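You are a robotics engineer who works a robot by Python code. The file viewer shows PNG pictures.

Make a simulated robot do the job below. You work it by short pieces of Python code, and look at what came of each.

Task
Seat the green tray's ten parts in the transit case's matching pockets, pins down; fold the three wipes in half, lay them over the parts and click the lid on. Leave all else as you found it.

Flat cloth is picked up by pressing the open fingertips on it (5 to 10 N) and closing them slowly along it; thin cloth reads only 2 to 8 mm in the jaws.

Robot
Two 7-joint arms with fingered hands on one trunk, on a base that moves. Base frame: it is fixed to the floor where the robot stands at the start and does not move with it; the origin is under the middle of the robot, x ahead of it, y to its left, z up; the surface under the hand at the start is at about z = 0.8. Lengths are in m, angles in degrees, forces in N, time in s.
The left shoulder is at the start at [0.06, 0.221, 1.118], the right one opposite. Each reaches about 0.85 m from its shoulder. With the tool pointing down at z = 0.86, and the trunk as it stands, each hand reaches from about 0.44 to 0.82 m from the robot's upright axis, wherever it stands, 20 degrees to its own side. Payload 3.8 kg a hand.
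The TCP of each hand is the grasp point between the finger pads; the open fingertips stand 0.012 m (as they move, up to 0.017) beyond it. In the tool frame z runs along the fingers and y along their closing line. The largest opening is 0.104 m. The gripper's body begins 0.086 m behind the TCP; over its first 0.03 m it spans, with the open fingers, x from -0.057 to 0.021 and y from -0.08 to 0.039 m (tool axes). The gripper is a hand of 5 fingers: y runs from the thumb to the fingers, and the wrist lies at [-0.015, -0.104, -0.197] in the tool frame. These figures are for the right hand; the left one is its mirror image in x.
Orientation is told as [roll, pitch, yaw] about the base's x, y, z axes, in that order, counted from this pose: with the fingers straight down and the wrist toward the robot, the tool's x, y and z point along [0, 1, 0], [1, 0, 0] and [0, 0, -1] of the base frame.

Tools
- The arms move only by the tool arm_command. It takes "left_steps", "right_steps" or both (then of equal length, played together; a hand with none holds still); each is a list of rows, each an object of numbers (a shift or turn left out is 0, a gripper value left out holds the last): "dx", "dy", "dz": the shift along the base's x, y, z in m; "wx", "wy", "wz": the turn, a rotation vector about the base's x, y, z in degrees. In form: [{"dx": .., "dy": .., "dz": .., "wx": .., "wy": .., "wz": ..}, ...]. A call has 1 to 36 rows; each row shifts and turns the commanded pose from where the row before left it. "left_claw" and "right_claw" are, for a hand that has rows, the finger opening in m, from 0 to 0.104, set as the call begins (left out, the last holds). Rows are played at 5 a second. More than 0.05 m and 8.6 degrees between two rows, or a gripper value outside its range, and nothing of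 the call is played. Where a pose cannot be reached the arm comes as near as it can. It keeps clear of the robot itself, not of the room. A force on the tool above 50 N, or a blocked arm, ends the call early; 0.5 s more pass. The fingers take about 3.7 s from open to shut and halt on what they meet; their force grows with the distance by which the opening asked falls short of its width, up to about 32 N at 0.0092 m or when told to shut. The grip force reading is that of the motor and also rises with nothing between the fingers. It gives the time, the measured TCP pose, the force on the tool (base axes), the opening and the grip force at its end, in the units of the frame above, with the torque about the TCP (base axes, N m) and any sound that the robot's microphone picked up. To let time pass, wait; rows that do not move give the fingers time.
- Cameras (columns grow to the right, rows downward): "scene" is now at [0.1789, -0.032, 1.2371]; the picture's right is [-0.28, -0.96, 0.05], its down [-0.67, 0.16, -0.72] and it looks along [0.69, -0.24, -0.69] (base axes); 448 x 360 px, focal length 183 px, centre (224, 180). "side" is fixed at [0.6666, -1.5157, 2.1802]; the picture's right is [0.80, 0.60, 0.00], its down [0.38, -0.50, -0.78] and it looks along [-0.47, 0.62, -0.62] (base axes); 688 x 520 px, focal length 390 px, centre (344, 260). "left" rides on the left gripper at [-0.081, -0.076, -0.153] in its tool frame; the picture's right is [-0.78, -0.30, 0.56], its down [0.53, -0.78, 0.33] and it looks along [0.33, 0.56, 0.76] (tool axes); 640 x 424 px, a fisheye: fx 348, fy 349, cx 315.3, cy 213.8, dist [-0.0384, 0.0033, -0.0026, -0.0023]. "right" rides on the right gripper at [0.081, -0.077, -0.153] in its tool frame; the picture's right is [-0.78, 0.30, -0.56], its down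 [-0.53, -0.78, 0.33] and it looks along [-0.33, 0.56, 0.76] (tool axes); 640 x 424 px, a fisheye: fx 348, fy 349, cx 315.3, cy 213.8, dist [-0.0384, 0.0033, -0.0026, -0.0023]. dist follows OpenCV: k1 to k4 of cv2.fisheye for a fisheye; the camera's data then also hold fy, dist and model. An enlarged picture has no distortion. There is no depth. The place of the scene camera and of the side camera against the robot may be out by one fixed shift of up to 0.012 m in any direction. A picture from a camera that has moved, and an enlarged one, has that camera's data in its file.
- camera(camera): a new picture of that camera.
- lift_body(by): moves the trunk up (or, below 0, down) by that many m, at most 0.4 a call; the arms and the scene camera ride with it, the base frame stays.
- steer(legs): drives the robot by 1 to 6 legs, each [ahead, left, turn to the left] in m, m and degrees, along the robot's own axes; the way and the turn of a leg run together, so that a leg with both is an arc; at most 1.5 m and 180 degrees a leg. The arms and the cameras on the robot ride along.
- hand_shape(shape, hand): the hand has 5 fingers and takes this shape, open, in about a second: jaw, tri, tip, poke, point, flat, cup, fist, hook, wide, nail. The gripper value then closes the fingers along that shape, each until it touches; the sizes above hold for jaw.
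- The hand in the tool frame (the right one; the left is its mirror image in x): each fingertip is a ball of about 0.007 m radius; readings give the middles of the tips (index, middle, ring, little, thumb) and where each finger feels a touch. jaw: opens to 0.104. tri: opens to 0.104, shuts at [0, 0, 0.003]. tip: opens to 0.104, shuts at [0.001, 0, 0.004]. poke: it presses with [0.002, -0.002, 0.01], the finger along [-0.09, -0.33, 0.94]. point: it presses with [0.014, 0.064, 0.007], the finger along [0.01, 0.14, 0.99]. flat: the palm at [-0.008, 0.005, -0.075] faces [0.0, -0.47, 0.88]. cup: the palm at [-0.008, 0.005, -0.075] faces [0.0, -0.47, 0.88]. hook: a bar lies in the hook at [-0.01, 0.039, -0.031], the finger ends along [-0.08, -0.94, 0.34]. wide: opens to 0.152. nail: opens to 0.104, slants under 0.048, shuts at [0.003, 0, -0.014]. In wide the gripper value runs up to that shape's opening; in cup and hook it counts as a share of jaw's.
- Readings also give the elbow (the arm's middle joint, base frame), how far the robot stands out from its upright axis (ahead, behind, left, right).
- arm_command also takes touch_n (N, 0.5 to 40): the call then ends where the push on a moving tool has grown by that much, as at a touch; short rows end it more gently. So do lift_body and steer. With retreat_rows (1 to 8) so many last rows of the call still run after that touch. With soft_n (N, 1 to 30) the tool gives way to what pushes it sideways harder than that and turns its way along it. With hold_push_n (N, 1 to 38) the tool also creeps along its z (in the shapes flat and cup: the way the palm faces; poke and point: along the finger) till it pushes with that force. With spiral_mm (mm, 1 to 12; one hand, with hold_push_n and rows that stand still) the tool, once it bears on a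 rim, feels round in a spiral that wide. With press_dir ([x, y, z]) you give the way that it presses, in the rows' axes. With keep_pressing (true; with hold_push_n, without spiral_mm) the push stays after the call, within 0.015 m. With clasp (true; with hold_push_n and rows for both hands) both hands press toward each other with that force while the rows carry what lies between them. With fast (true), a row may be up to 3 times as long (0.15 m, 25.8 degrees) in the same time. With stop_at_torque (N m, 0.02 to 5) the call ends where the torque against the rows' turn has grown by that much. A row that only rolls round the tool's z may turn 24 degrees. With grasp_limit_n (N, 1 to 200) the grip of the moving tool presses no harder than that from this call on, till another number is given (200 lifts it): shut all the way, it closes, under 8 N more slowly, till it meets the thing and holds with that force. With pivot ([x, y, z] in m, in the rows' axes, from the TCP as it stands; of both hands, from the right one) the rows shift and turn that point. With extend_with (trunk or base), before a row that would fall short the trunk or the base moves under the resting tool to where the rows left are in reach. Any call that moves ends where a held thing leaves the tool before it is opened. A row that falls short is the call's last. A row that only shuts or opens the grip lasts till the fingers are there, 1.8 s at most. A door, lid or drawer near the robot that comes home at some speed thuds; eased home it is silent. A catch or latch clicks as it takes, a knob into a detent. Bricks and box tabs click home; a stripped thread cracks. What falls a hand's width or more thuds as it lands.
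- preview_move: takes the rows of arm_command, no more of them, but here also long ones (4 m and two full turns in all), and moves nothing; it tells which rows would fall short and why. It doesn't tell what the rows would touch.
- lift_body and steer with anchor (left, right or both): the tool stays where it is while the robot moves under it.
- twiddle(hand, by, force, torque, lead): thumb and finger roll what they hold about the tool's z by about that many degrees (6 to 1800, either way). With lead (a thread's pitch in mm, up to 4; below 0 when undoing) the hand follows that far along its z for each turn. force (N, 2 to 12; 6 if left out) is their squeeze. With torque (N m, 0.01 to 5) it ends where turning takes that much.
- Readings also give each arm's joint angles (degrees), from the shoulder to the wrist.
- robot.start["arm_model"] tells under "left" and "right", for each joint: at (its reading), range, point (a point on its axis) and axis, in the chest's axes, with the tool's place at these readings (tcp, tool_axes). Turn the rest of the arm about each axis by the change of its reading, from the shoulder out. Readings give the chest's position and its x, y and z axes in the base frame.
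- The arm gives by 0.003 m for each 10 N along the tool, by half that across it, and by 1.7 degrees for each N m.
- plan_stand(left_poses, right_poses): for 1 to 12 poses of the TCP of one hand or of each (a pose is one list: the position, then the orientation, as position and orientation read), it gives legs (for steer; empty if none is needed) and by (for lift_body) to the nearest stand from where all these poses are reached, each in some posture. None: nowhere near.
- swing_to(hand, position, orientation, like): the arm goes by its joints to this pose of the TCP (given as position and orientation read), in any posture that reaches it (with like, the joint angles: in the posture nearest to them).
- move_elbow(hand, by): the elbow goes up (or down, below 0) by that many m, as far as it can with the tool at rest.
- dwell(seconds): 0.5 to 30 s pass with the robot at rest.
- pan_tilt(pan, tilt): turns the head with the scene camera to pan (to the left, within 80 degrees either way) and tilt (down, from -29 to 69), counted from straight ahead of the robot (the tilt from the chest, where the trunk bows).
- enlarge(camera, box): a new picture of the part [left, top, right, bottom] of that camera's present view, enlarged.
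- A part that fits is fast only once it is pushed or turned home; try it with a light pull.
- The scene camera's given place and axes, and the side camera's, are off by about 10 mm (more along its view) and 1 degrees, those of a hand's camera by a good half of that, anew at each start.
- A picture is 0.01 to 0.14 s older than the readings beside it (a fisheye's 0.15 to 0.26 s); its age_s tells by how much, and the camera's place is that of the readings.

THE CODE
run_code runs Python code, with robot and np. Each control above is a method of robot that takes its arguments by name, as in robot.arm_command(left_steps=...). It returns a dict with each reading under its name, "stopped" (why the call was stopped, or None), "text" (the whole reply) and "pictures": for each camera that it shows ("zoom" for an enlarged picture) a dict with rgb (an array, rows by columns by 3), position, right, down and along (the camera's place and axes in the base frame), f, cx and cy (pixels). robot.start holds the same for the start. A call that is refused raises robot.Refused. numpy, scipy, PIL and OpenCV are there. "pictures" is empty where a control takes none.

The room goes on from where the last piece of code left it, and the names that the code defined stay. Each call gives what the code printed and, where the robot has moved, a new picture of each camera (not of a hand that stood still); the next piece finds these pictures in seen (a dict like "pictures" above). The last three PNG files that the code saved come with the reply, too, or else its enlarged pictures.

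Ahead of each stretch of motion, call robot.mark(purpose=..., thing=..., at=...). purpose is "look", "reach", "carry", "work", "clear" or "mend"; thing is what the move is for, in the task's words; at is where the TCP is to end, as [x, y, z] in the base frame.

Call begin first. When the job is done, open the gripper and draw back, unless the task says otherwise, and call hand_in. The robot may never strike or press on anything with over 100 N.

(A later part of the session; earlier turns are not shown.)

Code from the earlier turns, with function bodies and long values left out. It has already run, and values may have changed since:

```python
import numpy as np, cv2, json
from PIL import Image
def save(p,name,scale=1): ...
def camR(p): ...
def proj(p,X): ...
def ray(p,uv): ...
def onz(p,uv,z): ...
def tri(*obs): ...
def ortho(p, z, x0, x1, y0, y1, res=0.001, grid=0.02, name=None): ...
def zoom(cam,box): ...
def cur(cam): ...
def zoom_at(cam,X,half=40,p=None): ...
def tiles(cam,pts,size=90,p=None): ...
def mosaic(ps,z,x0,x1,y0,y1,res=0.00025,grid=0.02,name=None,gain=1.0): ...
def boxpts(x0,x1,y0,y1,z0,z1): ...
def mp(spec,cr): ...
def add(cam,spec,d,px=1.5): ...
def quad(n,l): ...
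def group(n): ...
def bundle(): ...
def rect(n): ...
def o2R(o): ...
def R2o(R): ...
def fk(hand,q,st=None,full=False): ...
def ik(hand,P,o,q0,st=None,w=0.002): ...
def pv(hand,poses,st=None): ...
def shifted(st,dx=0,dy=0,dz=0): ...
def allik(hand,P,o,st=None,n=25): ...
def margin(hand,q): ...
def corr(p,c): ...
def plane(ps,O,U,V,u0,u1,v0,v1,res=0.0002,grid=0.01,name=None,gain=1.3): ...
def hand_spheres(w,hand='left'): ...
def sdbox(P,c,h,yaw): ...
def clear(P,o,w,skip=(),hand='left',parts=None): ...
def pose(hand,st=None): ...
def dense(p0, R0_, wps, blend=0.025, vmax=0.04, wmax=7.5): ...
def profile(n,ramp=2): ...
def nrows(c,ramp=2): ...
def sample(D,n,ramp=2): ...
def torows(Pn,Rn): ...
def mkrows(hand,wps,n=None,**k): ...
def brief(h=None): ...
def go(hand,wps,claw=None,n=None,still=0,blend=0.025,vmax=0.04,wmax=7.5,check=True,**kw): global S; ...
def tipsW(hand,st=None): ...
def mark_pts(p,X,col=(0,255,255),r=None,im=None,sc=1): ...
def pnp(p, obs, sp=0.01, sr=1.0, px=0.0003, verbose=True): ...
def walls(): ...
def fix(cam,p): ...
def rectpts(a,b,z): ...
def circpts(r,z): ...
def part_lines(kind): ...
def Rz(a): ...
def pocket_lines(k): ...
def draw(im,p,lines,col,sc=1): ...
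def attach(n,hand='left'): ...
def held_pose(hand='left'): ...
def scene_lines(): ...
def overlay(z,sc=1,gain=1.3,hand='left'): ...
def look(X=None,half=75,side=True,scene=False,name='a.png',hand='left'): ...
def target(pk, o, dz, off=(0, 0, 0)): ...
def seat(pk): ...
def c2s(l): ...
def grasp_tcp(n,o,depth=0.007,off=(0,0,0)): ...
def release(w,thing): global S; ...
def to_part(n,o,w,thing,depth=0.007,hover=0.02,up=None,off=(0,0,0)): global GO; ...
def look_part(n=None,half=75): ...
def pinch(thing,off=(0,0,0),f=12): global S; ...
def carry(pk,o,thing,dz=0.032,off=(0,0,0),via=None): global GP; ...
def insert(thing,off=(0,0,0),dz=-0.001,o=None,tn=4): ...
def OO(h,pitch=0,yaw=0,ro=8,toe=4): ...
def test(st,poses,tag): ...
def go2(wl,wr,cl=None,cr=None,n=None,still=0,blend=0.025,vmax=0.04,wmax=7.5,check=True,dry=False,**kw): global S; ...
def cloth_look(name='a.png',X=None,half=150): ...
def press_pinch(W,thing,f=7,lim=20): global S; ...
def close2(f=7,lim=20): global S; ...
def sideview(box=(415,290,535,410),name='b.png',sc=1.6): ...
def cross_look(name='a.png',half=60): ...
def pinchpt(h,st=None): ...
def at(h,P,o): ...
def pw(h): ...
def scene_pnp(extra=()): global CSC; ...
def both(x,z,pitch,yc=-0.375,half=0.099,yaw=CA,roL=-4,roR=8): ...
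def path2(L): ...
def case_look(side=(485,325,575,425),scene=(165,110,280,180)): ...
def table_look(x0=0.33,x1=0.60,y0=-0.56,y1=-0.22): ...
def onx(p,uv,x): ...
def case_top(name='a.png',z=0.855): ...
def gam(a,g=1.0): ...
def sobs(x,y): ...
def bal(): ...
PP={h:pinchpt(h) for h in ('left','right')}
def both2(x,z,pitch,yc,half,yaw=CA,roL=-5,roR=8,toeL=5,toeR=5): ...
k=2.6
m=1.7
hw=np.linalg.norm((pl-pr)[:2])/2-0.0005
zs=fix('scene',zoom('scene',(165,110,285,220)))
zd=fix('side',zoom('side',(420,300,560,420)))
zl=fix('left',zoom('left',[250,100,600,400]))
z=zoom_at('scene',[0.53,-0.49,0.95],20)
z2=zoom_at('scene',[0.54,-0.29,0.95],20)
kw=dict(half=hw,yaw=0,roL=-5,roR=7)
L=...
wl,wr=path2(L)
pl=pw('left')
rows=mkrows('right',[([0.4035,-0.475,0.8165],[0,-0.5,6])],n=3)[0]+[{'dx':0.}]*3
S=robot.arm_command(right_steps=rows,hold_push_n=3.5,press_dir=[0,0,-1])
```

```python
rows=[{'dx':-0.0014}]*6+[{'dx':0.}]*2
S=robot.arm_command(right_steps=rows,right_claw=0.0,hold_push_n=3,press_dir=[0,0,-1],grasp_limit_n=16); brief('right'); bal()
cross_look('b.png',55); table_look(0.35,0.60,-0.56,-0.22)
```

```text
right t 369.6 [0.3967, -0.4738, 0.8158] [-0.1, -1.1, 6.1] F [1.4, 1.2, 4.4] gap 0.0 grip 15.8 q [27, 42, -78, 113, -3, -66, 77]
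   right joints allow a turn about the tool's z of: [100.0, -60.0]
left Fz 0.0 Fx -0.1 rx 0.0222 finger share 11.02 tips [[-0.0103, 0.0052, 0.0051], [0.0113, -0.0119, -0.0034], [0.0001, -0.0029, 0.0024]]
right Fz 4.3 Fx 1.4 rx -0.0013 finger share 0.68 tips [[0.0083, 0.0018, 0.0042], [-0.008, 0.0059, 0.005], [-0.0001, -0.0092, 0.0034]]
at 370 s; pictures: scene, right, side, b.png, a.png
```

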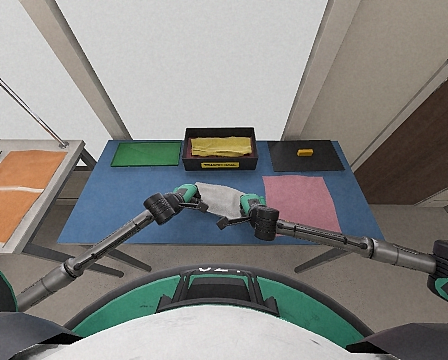

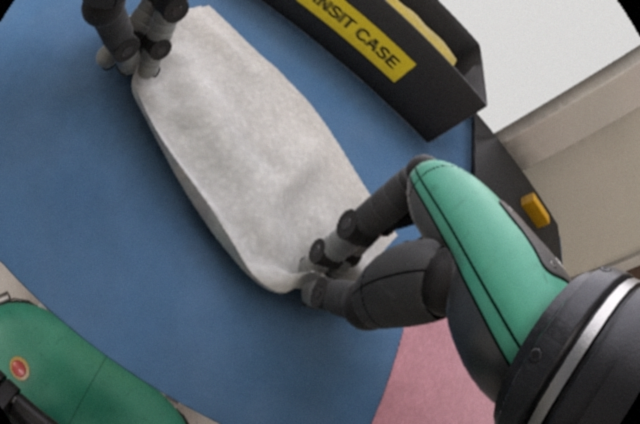

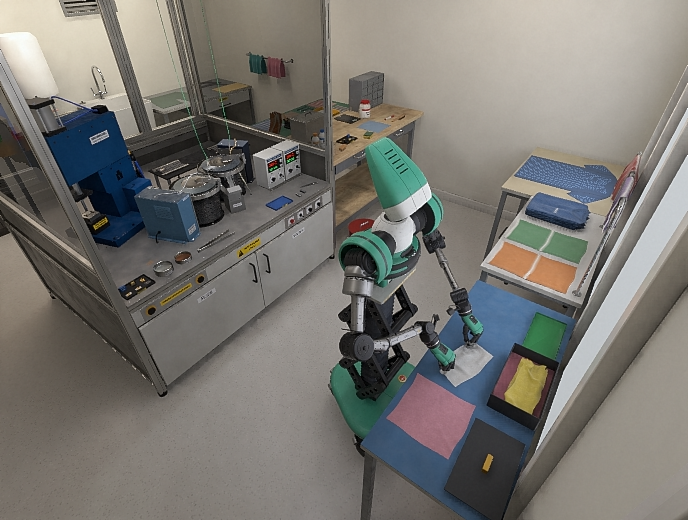

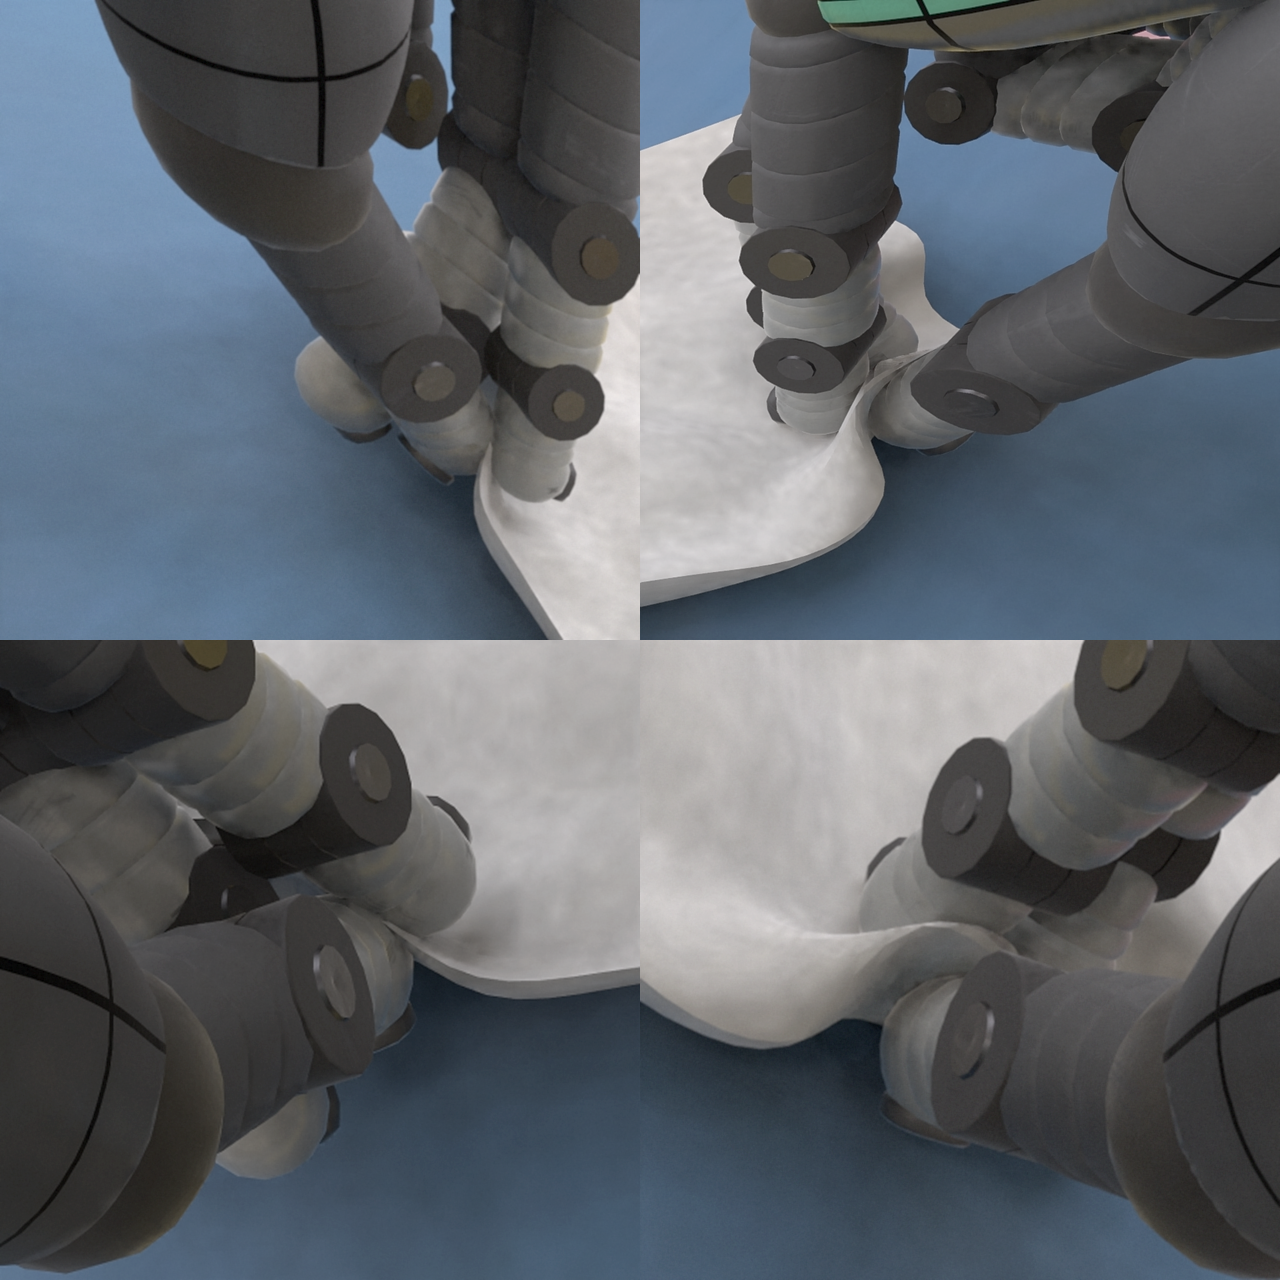

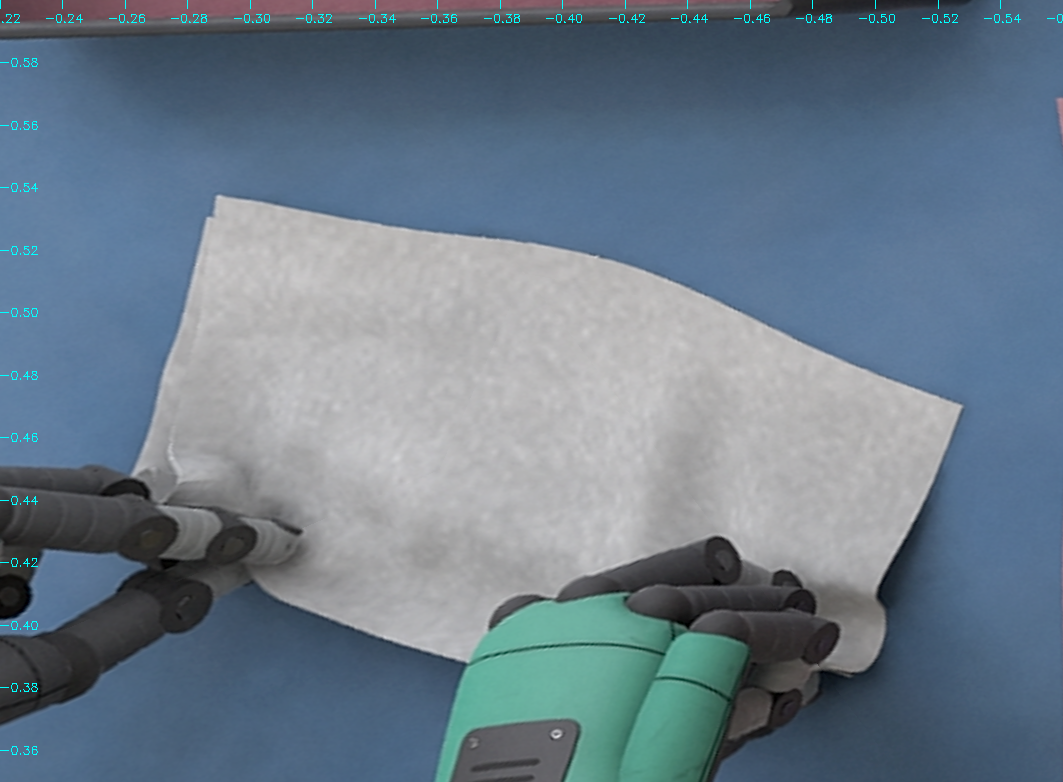

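```python
z=zoom_at('side',[0.44,-0.51,0.805],14); im=cv2.resize(z['rgb'],None,fx=2,fy=2,interpolation=cv2.INTER_CUBIC); Image.fromarray(im).save('a.png')
z=zoom_at('left',[0.46,-0.47,0.805],45); z2=zoom_at('right',[0.46,-0.44,0.805],70)
def enh(a):
    g=a.astype(float); lo,hi=np.percentile(g[...,0][g[...,0]>140],[2,99.5]); return np.clip((g-lo)/(hi-lo)*255,0,255).astype(np.uint8)
Image.fromarray(np.hstack([enh(z['rgb']),enh(z2['rgb'])])).save('b.png')
z=zoom_at('scene',[0.45,-0.48,0.805],22); save(z,'c.png',2.4)
```

```text
at 370 s; pictures: a.png, b.png, c.png
```

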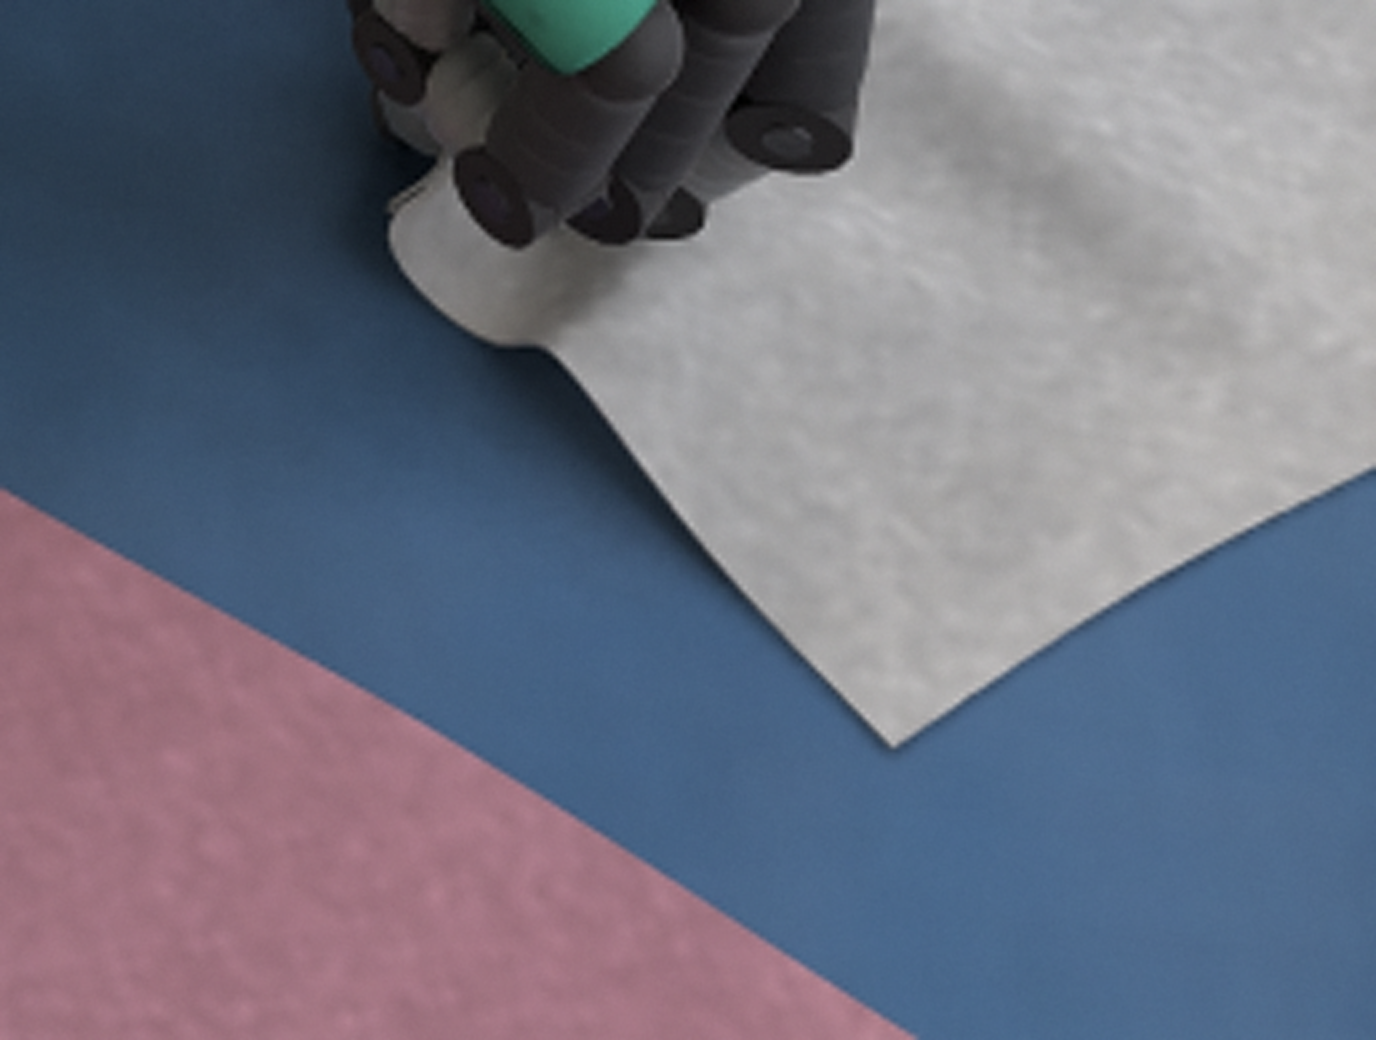

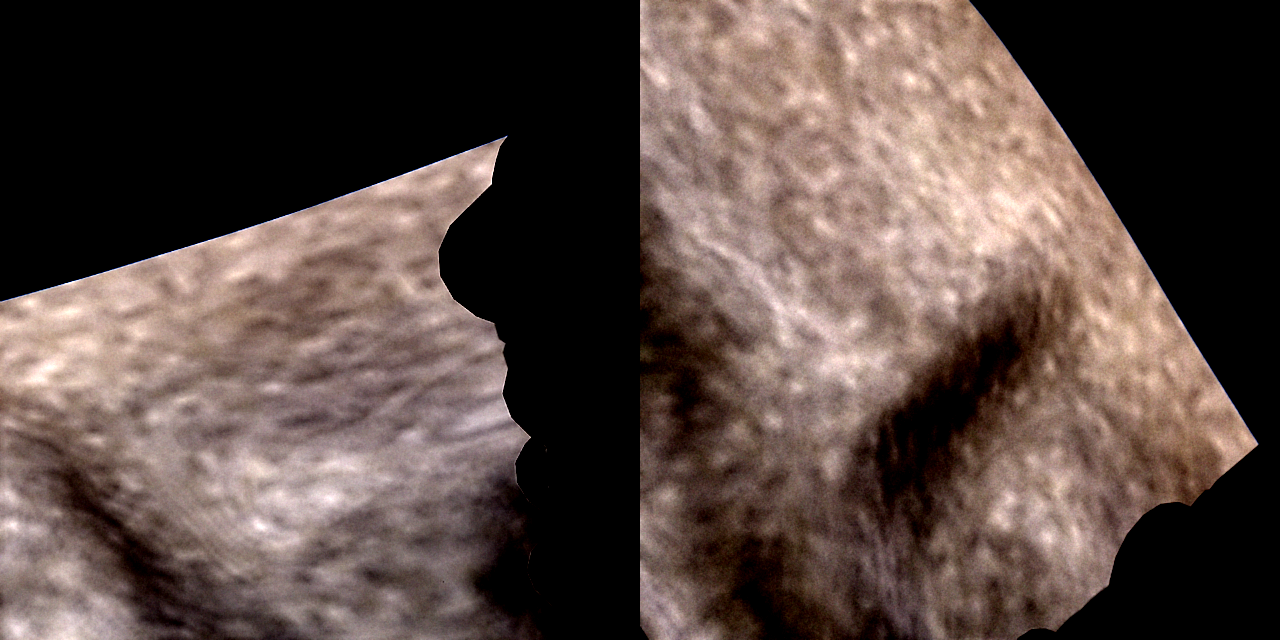

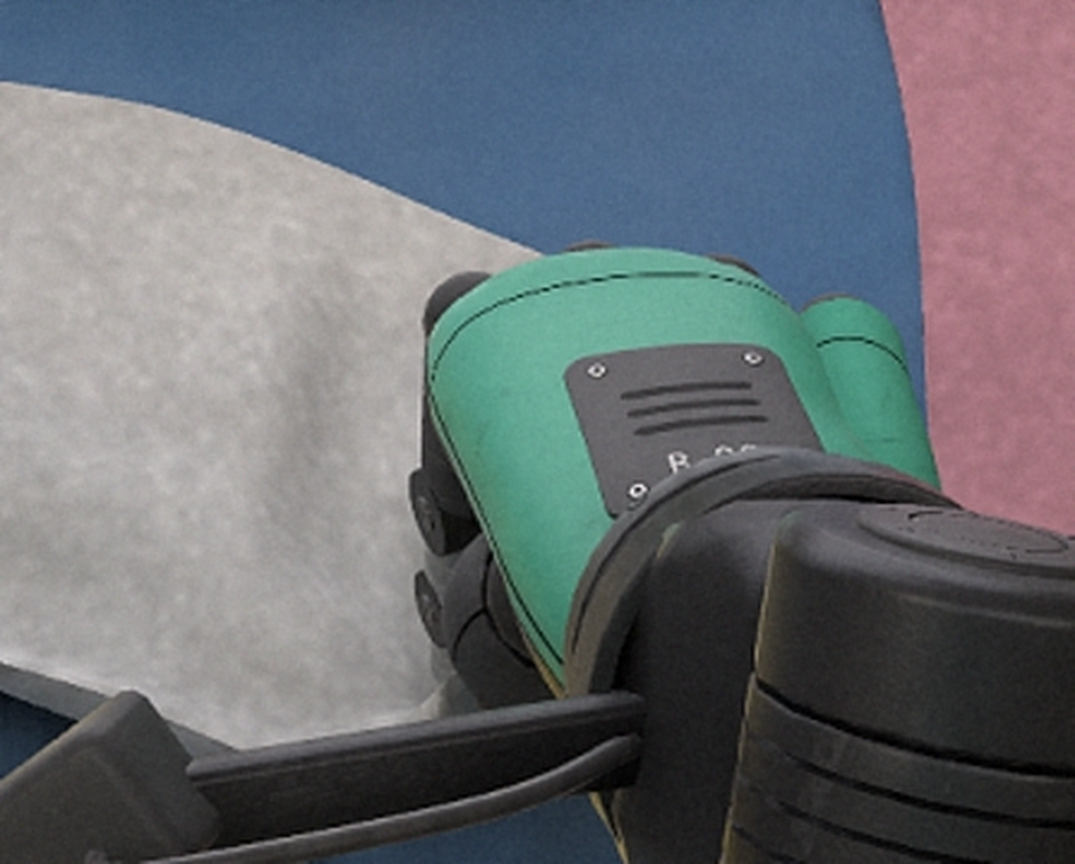

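```python
PP['right']=pinchpt('right'); pl,pr=pw('left'),pw('right'); hw=np.linalg.norm((pl-pr)[:2])/2; print(pl,pr,hw)
robot.mark(purpose='carry',thing='folded white wipe to the transit case',at=[0.50,-0.39,0.97])
L=[both2(0.415,0.85,-1,-0.39,hw,yaw=-7,roL=-9,roR=3,toeL=-2,toeR=13),both2(0.455,0.92,-3,-0.39,hw,yaw=-2,roL=-7,roR=6,toeL=3,toeR=7),both2(0.50,0.975,-5,-0.39,hw,roL=-6,roR=7)]
wl,wr=path2(L); go2(wl,wr,vmax=0.016)
case_look(side=(420,300,560,420),scene=(165,130,285,240))
zs=fix('scene',zoom('scene',(165,130,285,240))); zd=fix('side',zoom('side',(420,300,560,420)))
zl=fix('left',zoom('left',[250,100,600,400])); zr=fix('right',zoom('right',[40,100,390,400]))
print(S['left_fingertips'],S['right_fingertips'])
```

```text
[ 0.4197 -0.3062  0.8176] [ 0.3941 -0.4741  0.8117] 0.08488796755579447
left t 373.3 [0.504, -0.3052, 0.9789] [-5.9, -4.5, -3.8] F [-0.3, 0.4, -0.3] gap 0.0 grip 24.0 q [18, 32, -37, 120, 14, -77, 45]
right t 373.3 [0.5037, -0.4758, 0.9778] [6.7, -4.6, 6.1] F [-0.1, 0.0, 0.2] gap 0.0 grip 16.3 q [43, 46, -64, 119, 23, -68, 65]
   left joints allow a turn about the tool's z of: [220.0, -70.0]
   right joints allow a turn about the tool's z of: [110.0, -220.0]
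[[-0.0103, 0.0052, 0.0051], [0.0113, -0.0119, -0.0034], [0.0243, -0.0054, -0.0646], [0.0373, -0.0064, -0.0695], [0.0001, -0.0029, 0.0024]] [[0.0084, 0.003, 0.0041], [-0.0063, 0.0066, 0.0047], [-0.0249, -0.0041, -0.0663], [-0.0372, -0.0066, -0.0706], [-0.0001, -0.0092, 0.0034]]
at 374 s; pictures: scene, right, left, side, a.png, b.png, c.png
```

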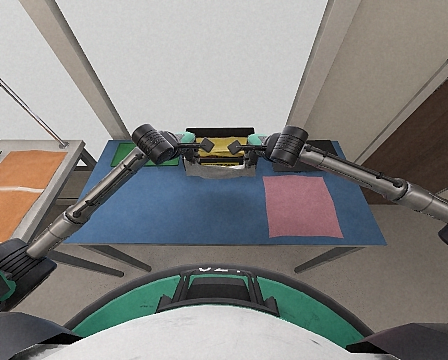

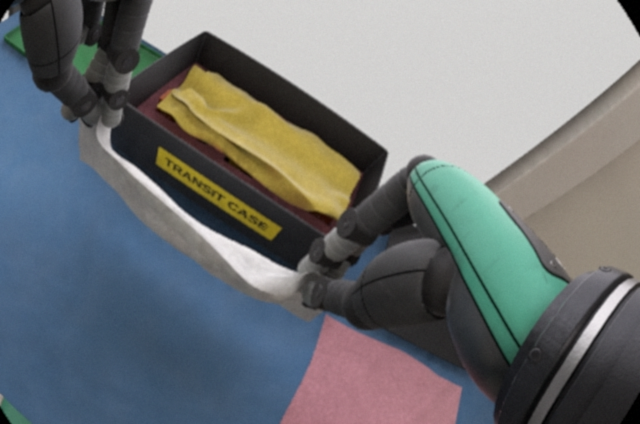

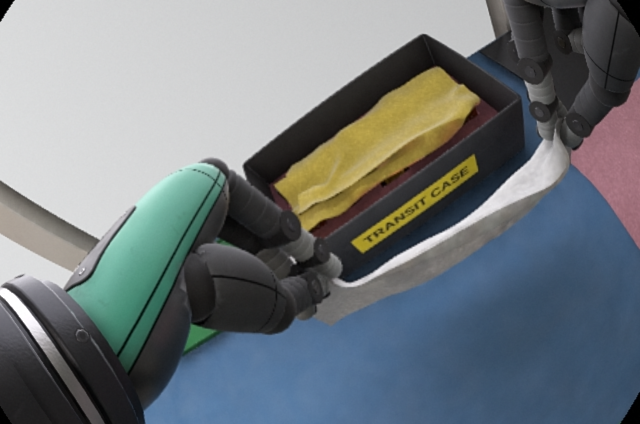

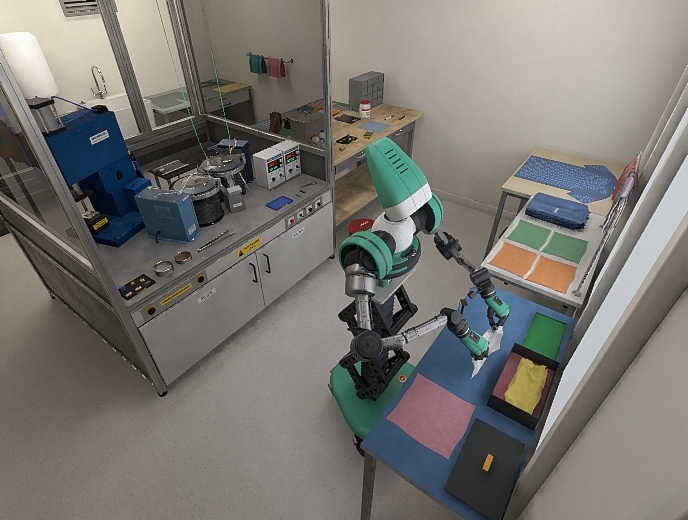

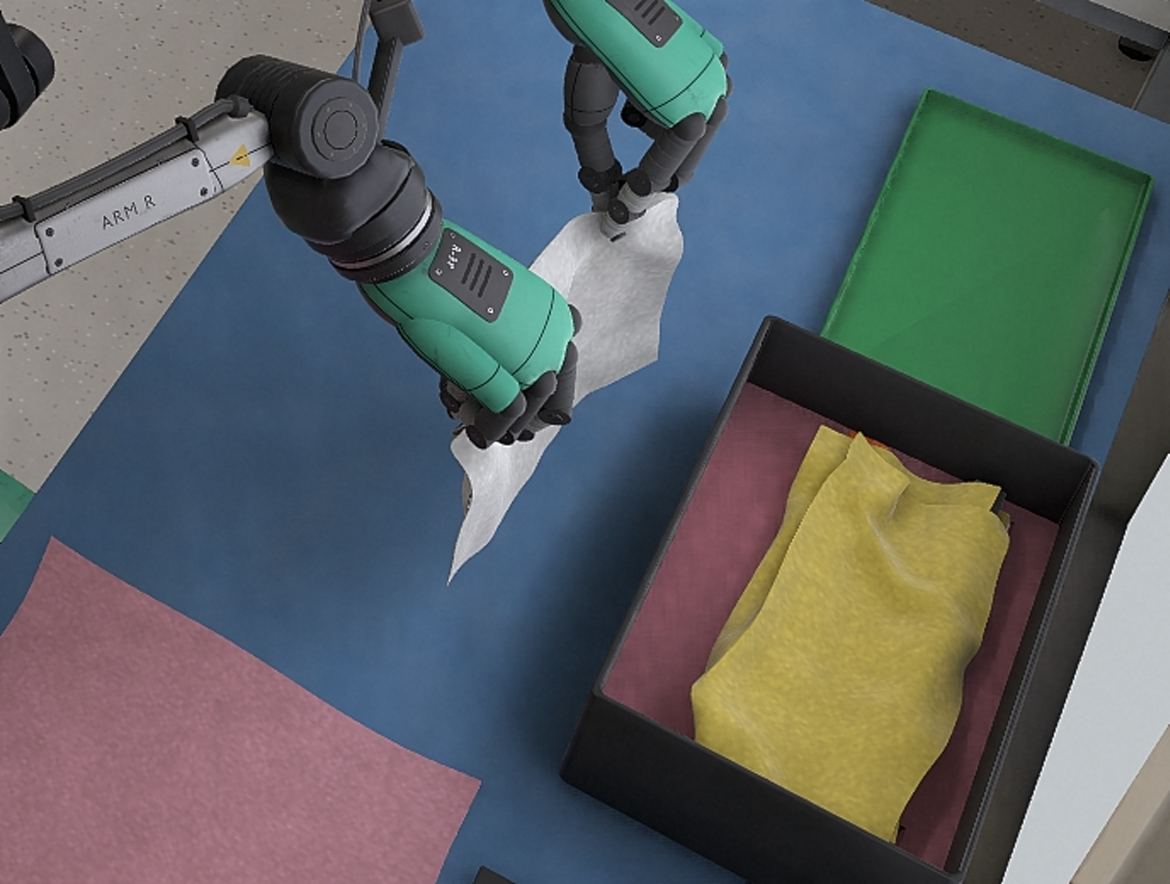

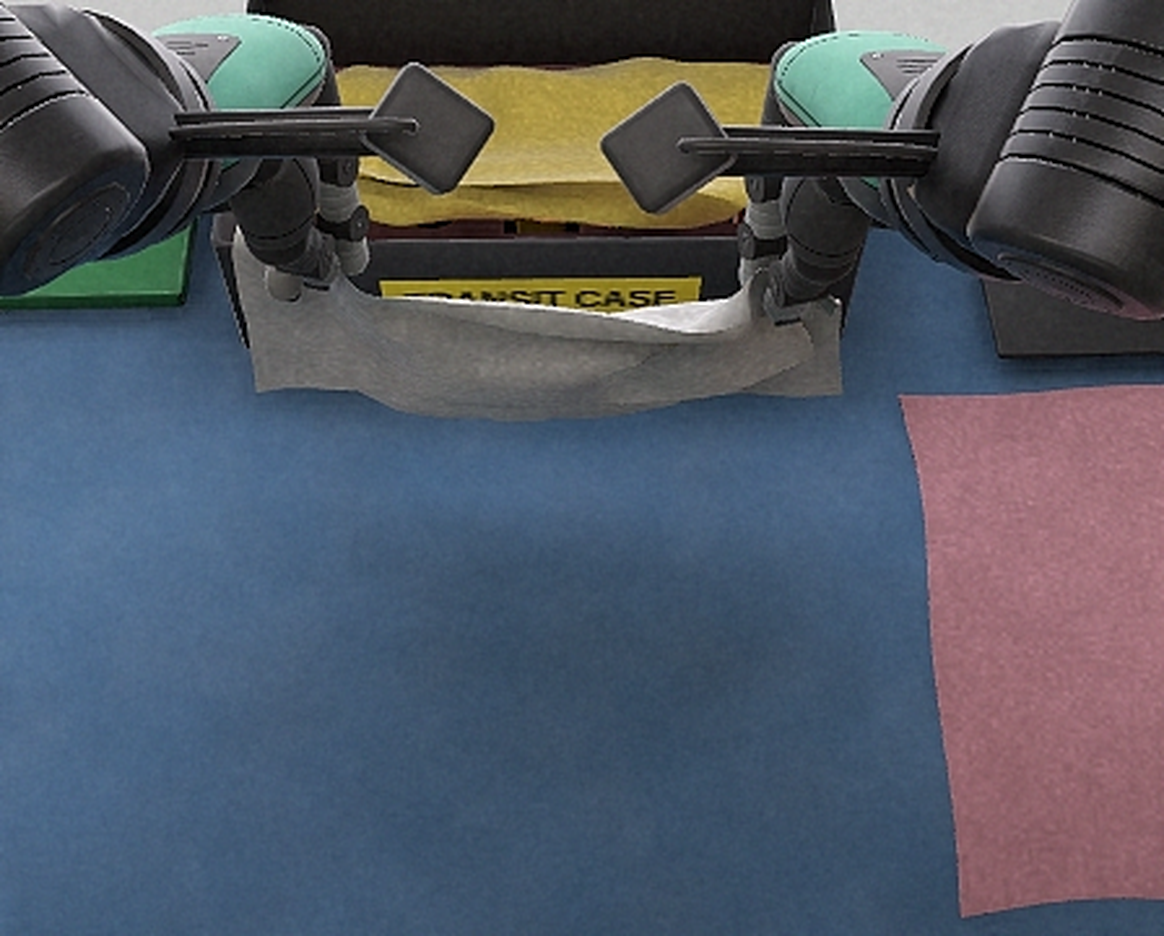

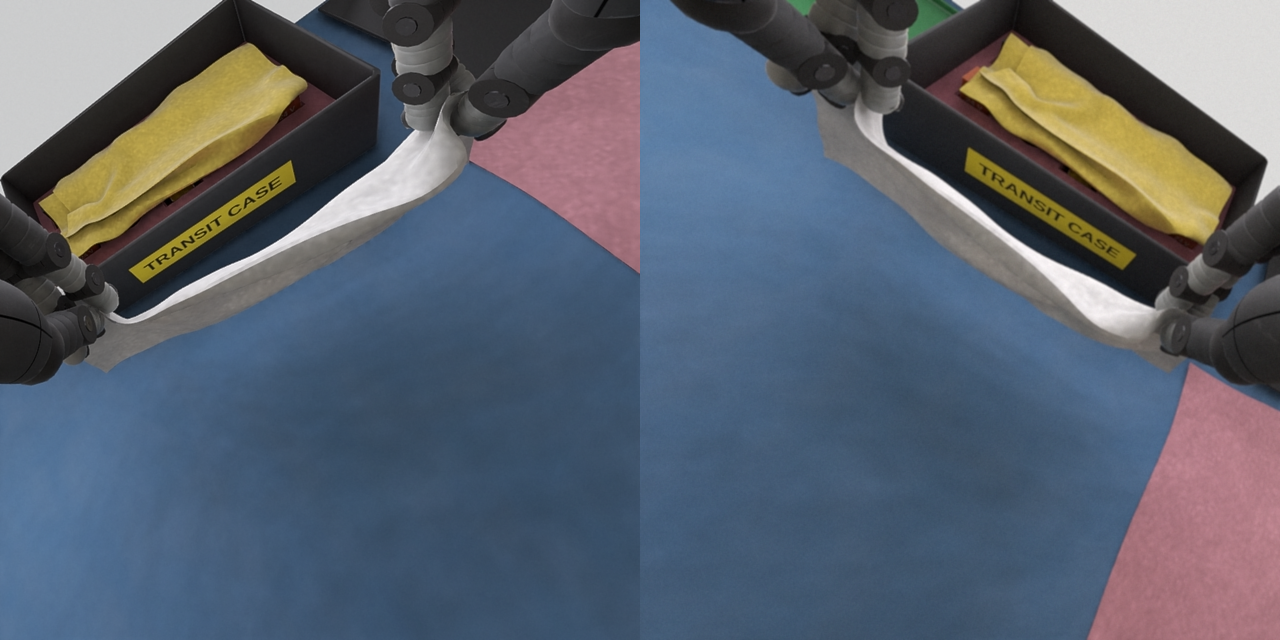

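```python
z=fix('scene',zoom_at('scene',[0.50,-0.48,0.93],20)); z2=fix('scene',zoom_at('scene',[0.51,-0.30,0.93],20))
Image.fromarray(gam(np.hstack([z2['rgb'],z['rgb']]),1.4)).resize((1600,643)).save('a.png')
z3=fix('side',zoom_at('side',[0.50,-0.50,0.92],14)); save(z3,'b.png',1.6)
z4=fix('right',zoom_at('right',[0.50,-0.48,0.92],55)); z5=fix('left',zoom_at('left',[0.50,-0.48,0.92],45))
Image.fromarray(gam(np.hstack([z5['rgb'],z4['rgb']]),1.2)).save('c.png')
print('right far',tri((zs,(841/k,394/k)),(zd,(447/m,585/m))))
print('left far',tri((zs,(257/k,391/k)),(zd,(658/m,361/m))))
print('left near',tri((zs,(257/k,391/k)),(zl,(107,373)),(zr,(185,155))))
```

```text
right far (array([ 0.5145, -0.5139,  0.8775]), array([0.0013, 0.0013]))
left far (array([ 0.5482, -0.2514,  0.8254]), array([0.0012, 0.0012]))
left near (array([ 0.5227, -0.2594,  0.8626]), array([0.0006, 0.0001, 0.0006]))
at 374 s; pictures: a.png, b.png, c.png
```

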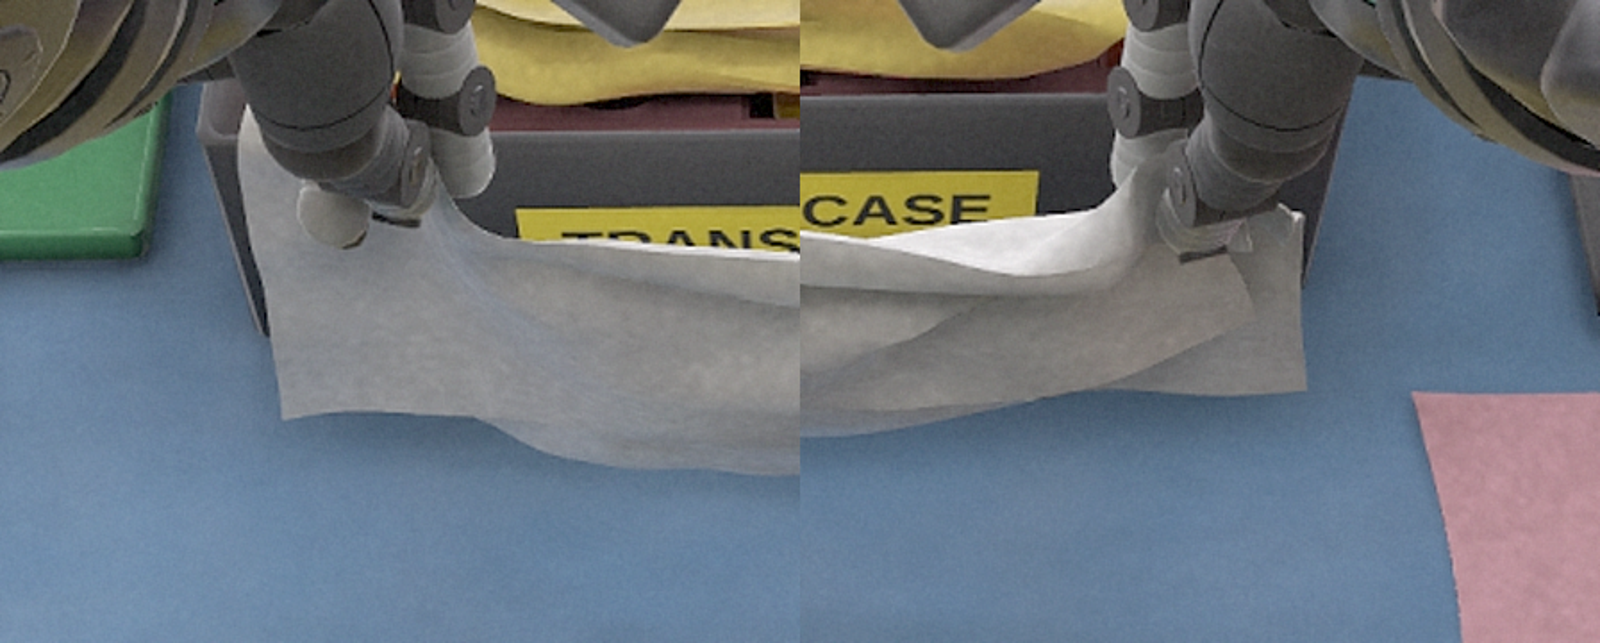

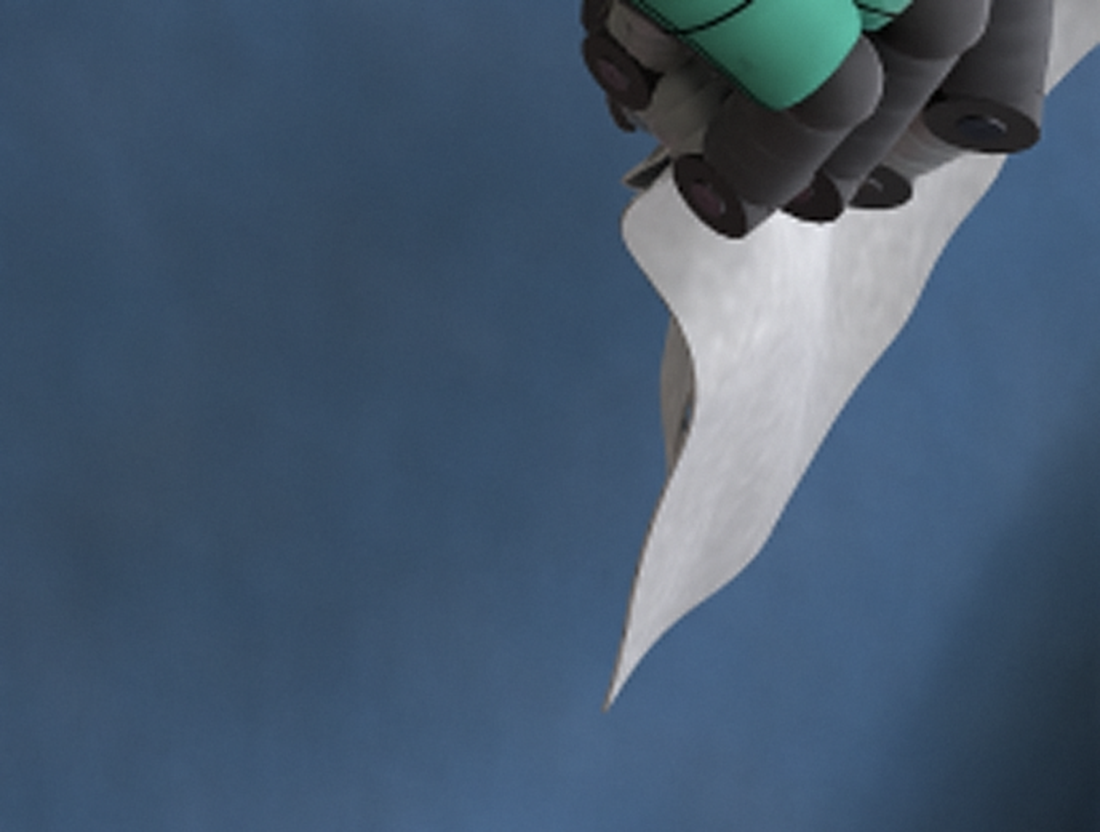

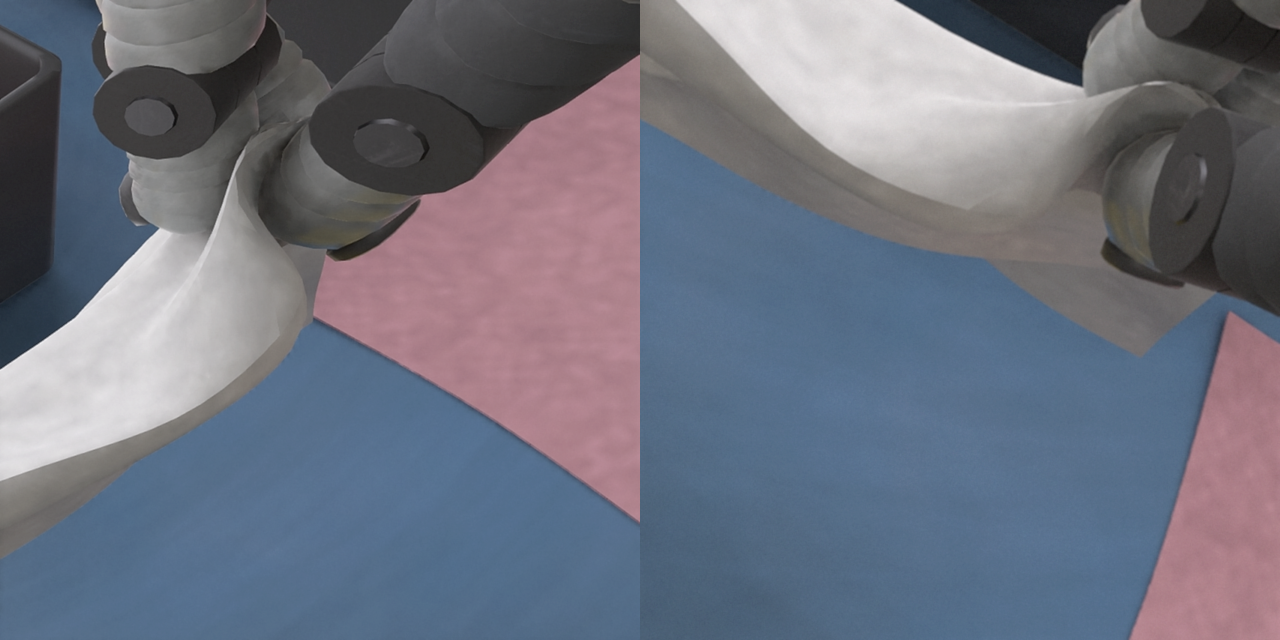

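```python
robot.mark(purpose='mend',thing='white wipe: take its crease inside the tuck',at=[0.42,-0.393,0.818])
hw=0.089
kw=dict(half=hw,yaw=0,roL=-8,roR=5)
L=[both2(0.53,0.945,-5,-0.393,**kw),both2(0.527,0.912,-4,-0.393,**kw),both2(0.497,0.883,-4,-0.393,**kw),both2(0.46,0.847,-3,-0.393,**kw),both2(0.428,0.818,-1,-0.393,half=hw,yaw=0,roL=-14,roR=2)]
wl,wr=path2(L); go2(wl,wr,vmax=0.014,blend=0.012)
go('right',[([0.420,-0.481,0.828],[1,-0.5,5]),([0.415,-0.468,0.836],[1,0,6])],claw=0.04,n=7,still=1)
print(S['right_fingertips'])
cross_look('b.png',70); table_look(0.35,0.60,-0.56,-0.22)
```

```text
left t 378.0 [0.4342, -0.3036, 0.822] [-14.2, -1.4, -4.6] F [-0.1, -0.2, -0.1] gap 0.0 grip 23.9 q [0, 36, -39, 110, 8, -48, 51]
right t 378.0 [0.4305, -0.4821, 0.8214] [2.3, -0.9, 5.2] F [0.2, 0.5, 0.5] gap 0.0 grip 16.1 q [29, 43, -74, 110, 2, -61, 75]
   left joints allow a turn about the tool's z of: [40.0, -90.0]
   right joints allow a turn about the tool's z of: [110.0, -60.0]
right t 379.7 [0.4152, -0.4683, 0.836] [1.0, -0.3, 5.6] F [-0.1, 0.0, 0.5] gap 0.0389 grip 0.1 q [29, 41, -75, 114, 2, -67, 74]
   right joints allow a turn about the tool's z of: [100.0, -60.0]
[[0.0088, 0.0271, 0.0042], [-0.0089, 0.0267, 0.0035], [-0.0256, -0.0065, -0.0563], [-0.0358, -0.0083, -0.062], [-0.0001, -0.0283, 0.003]]
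at 380 s; pictures: scene, right, left, side, b.png, a.png
```

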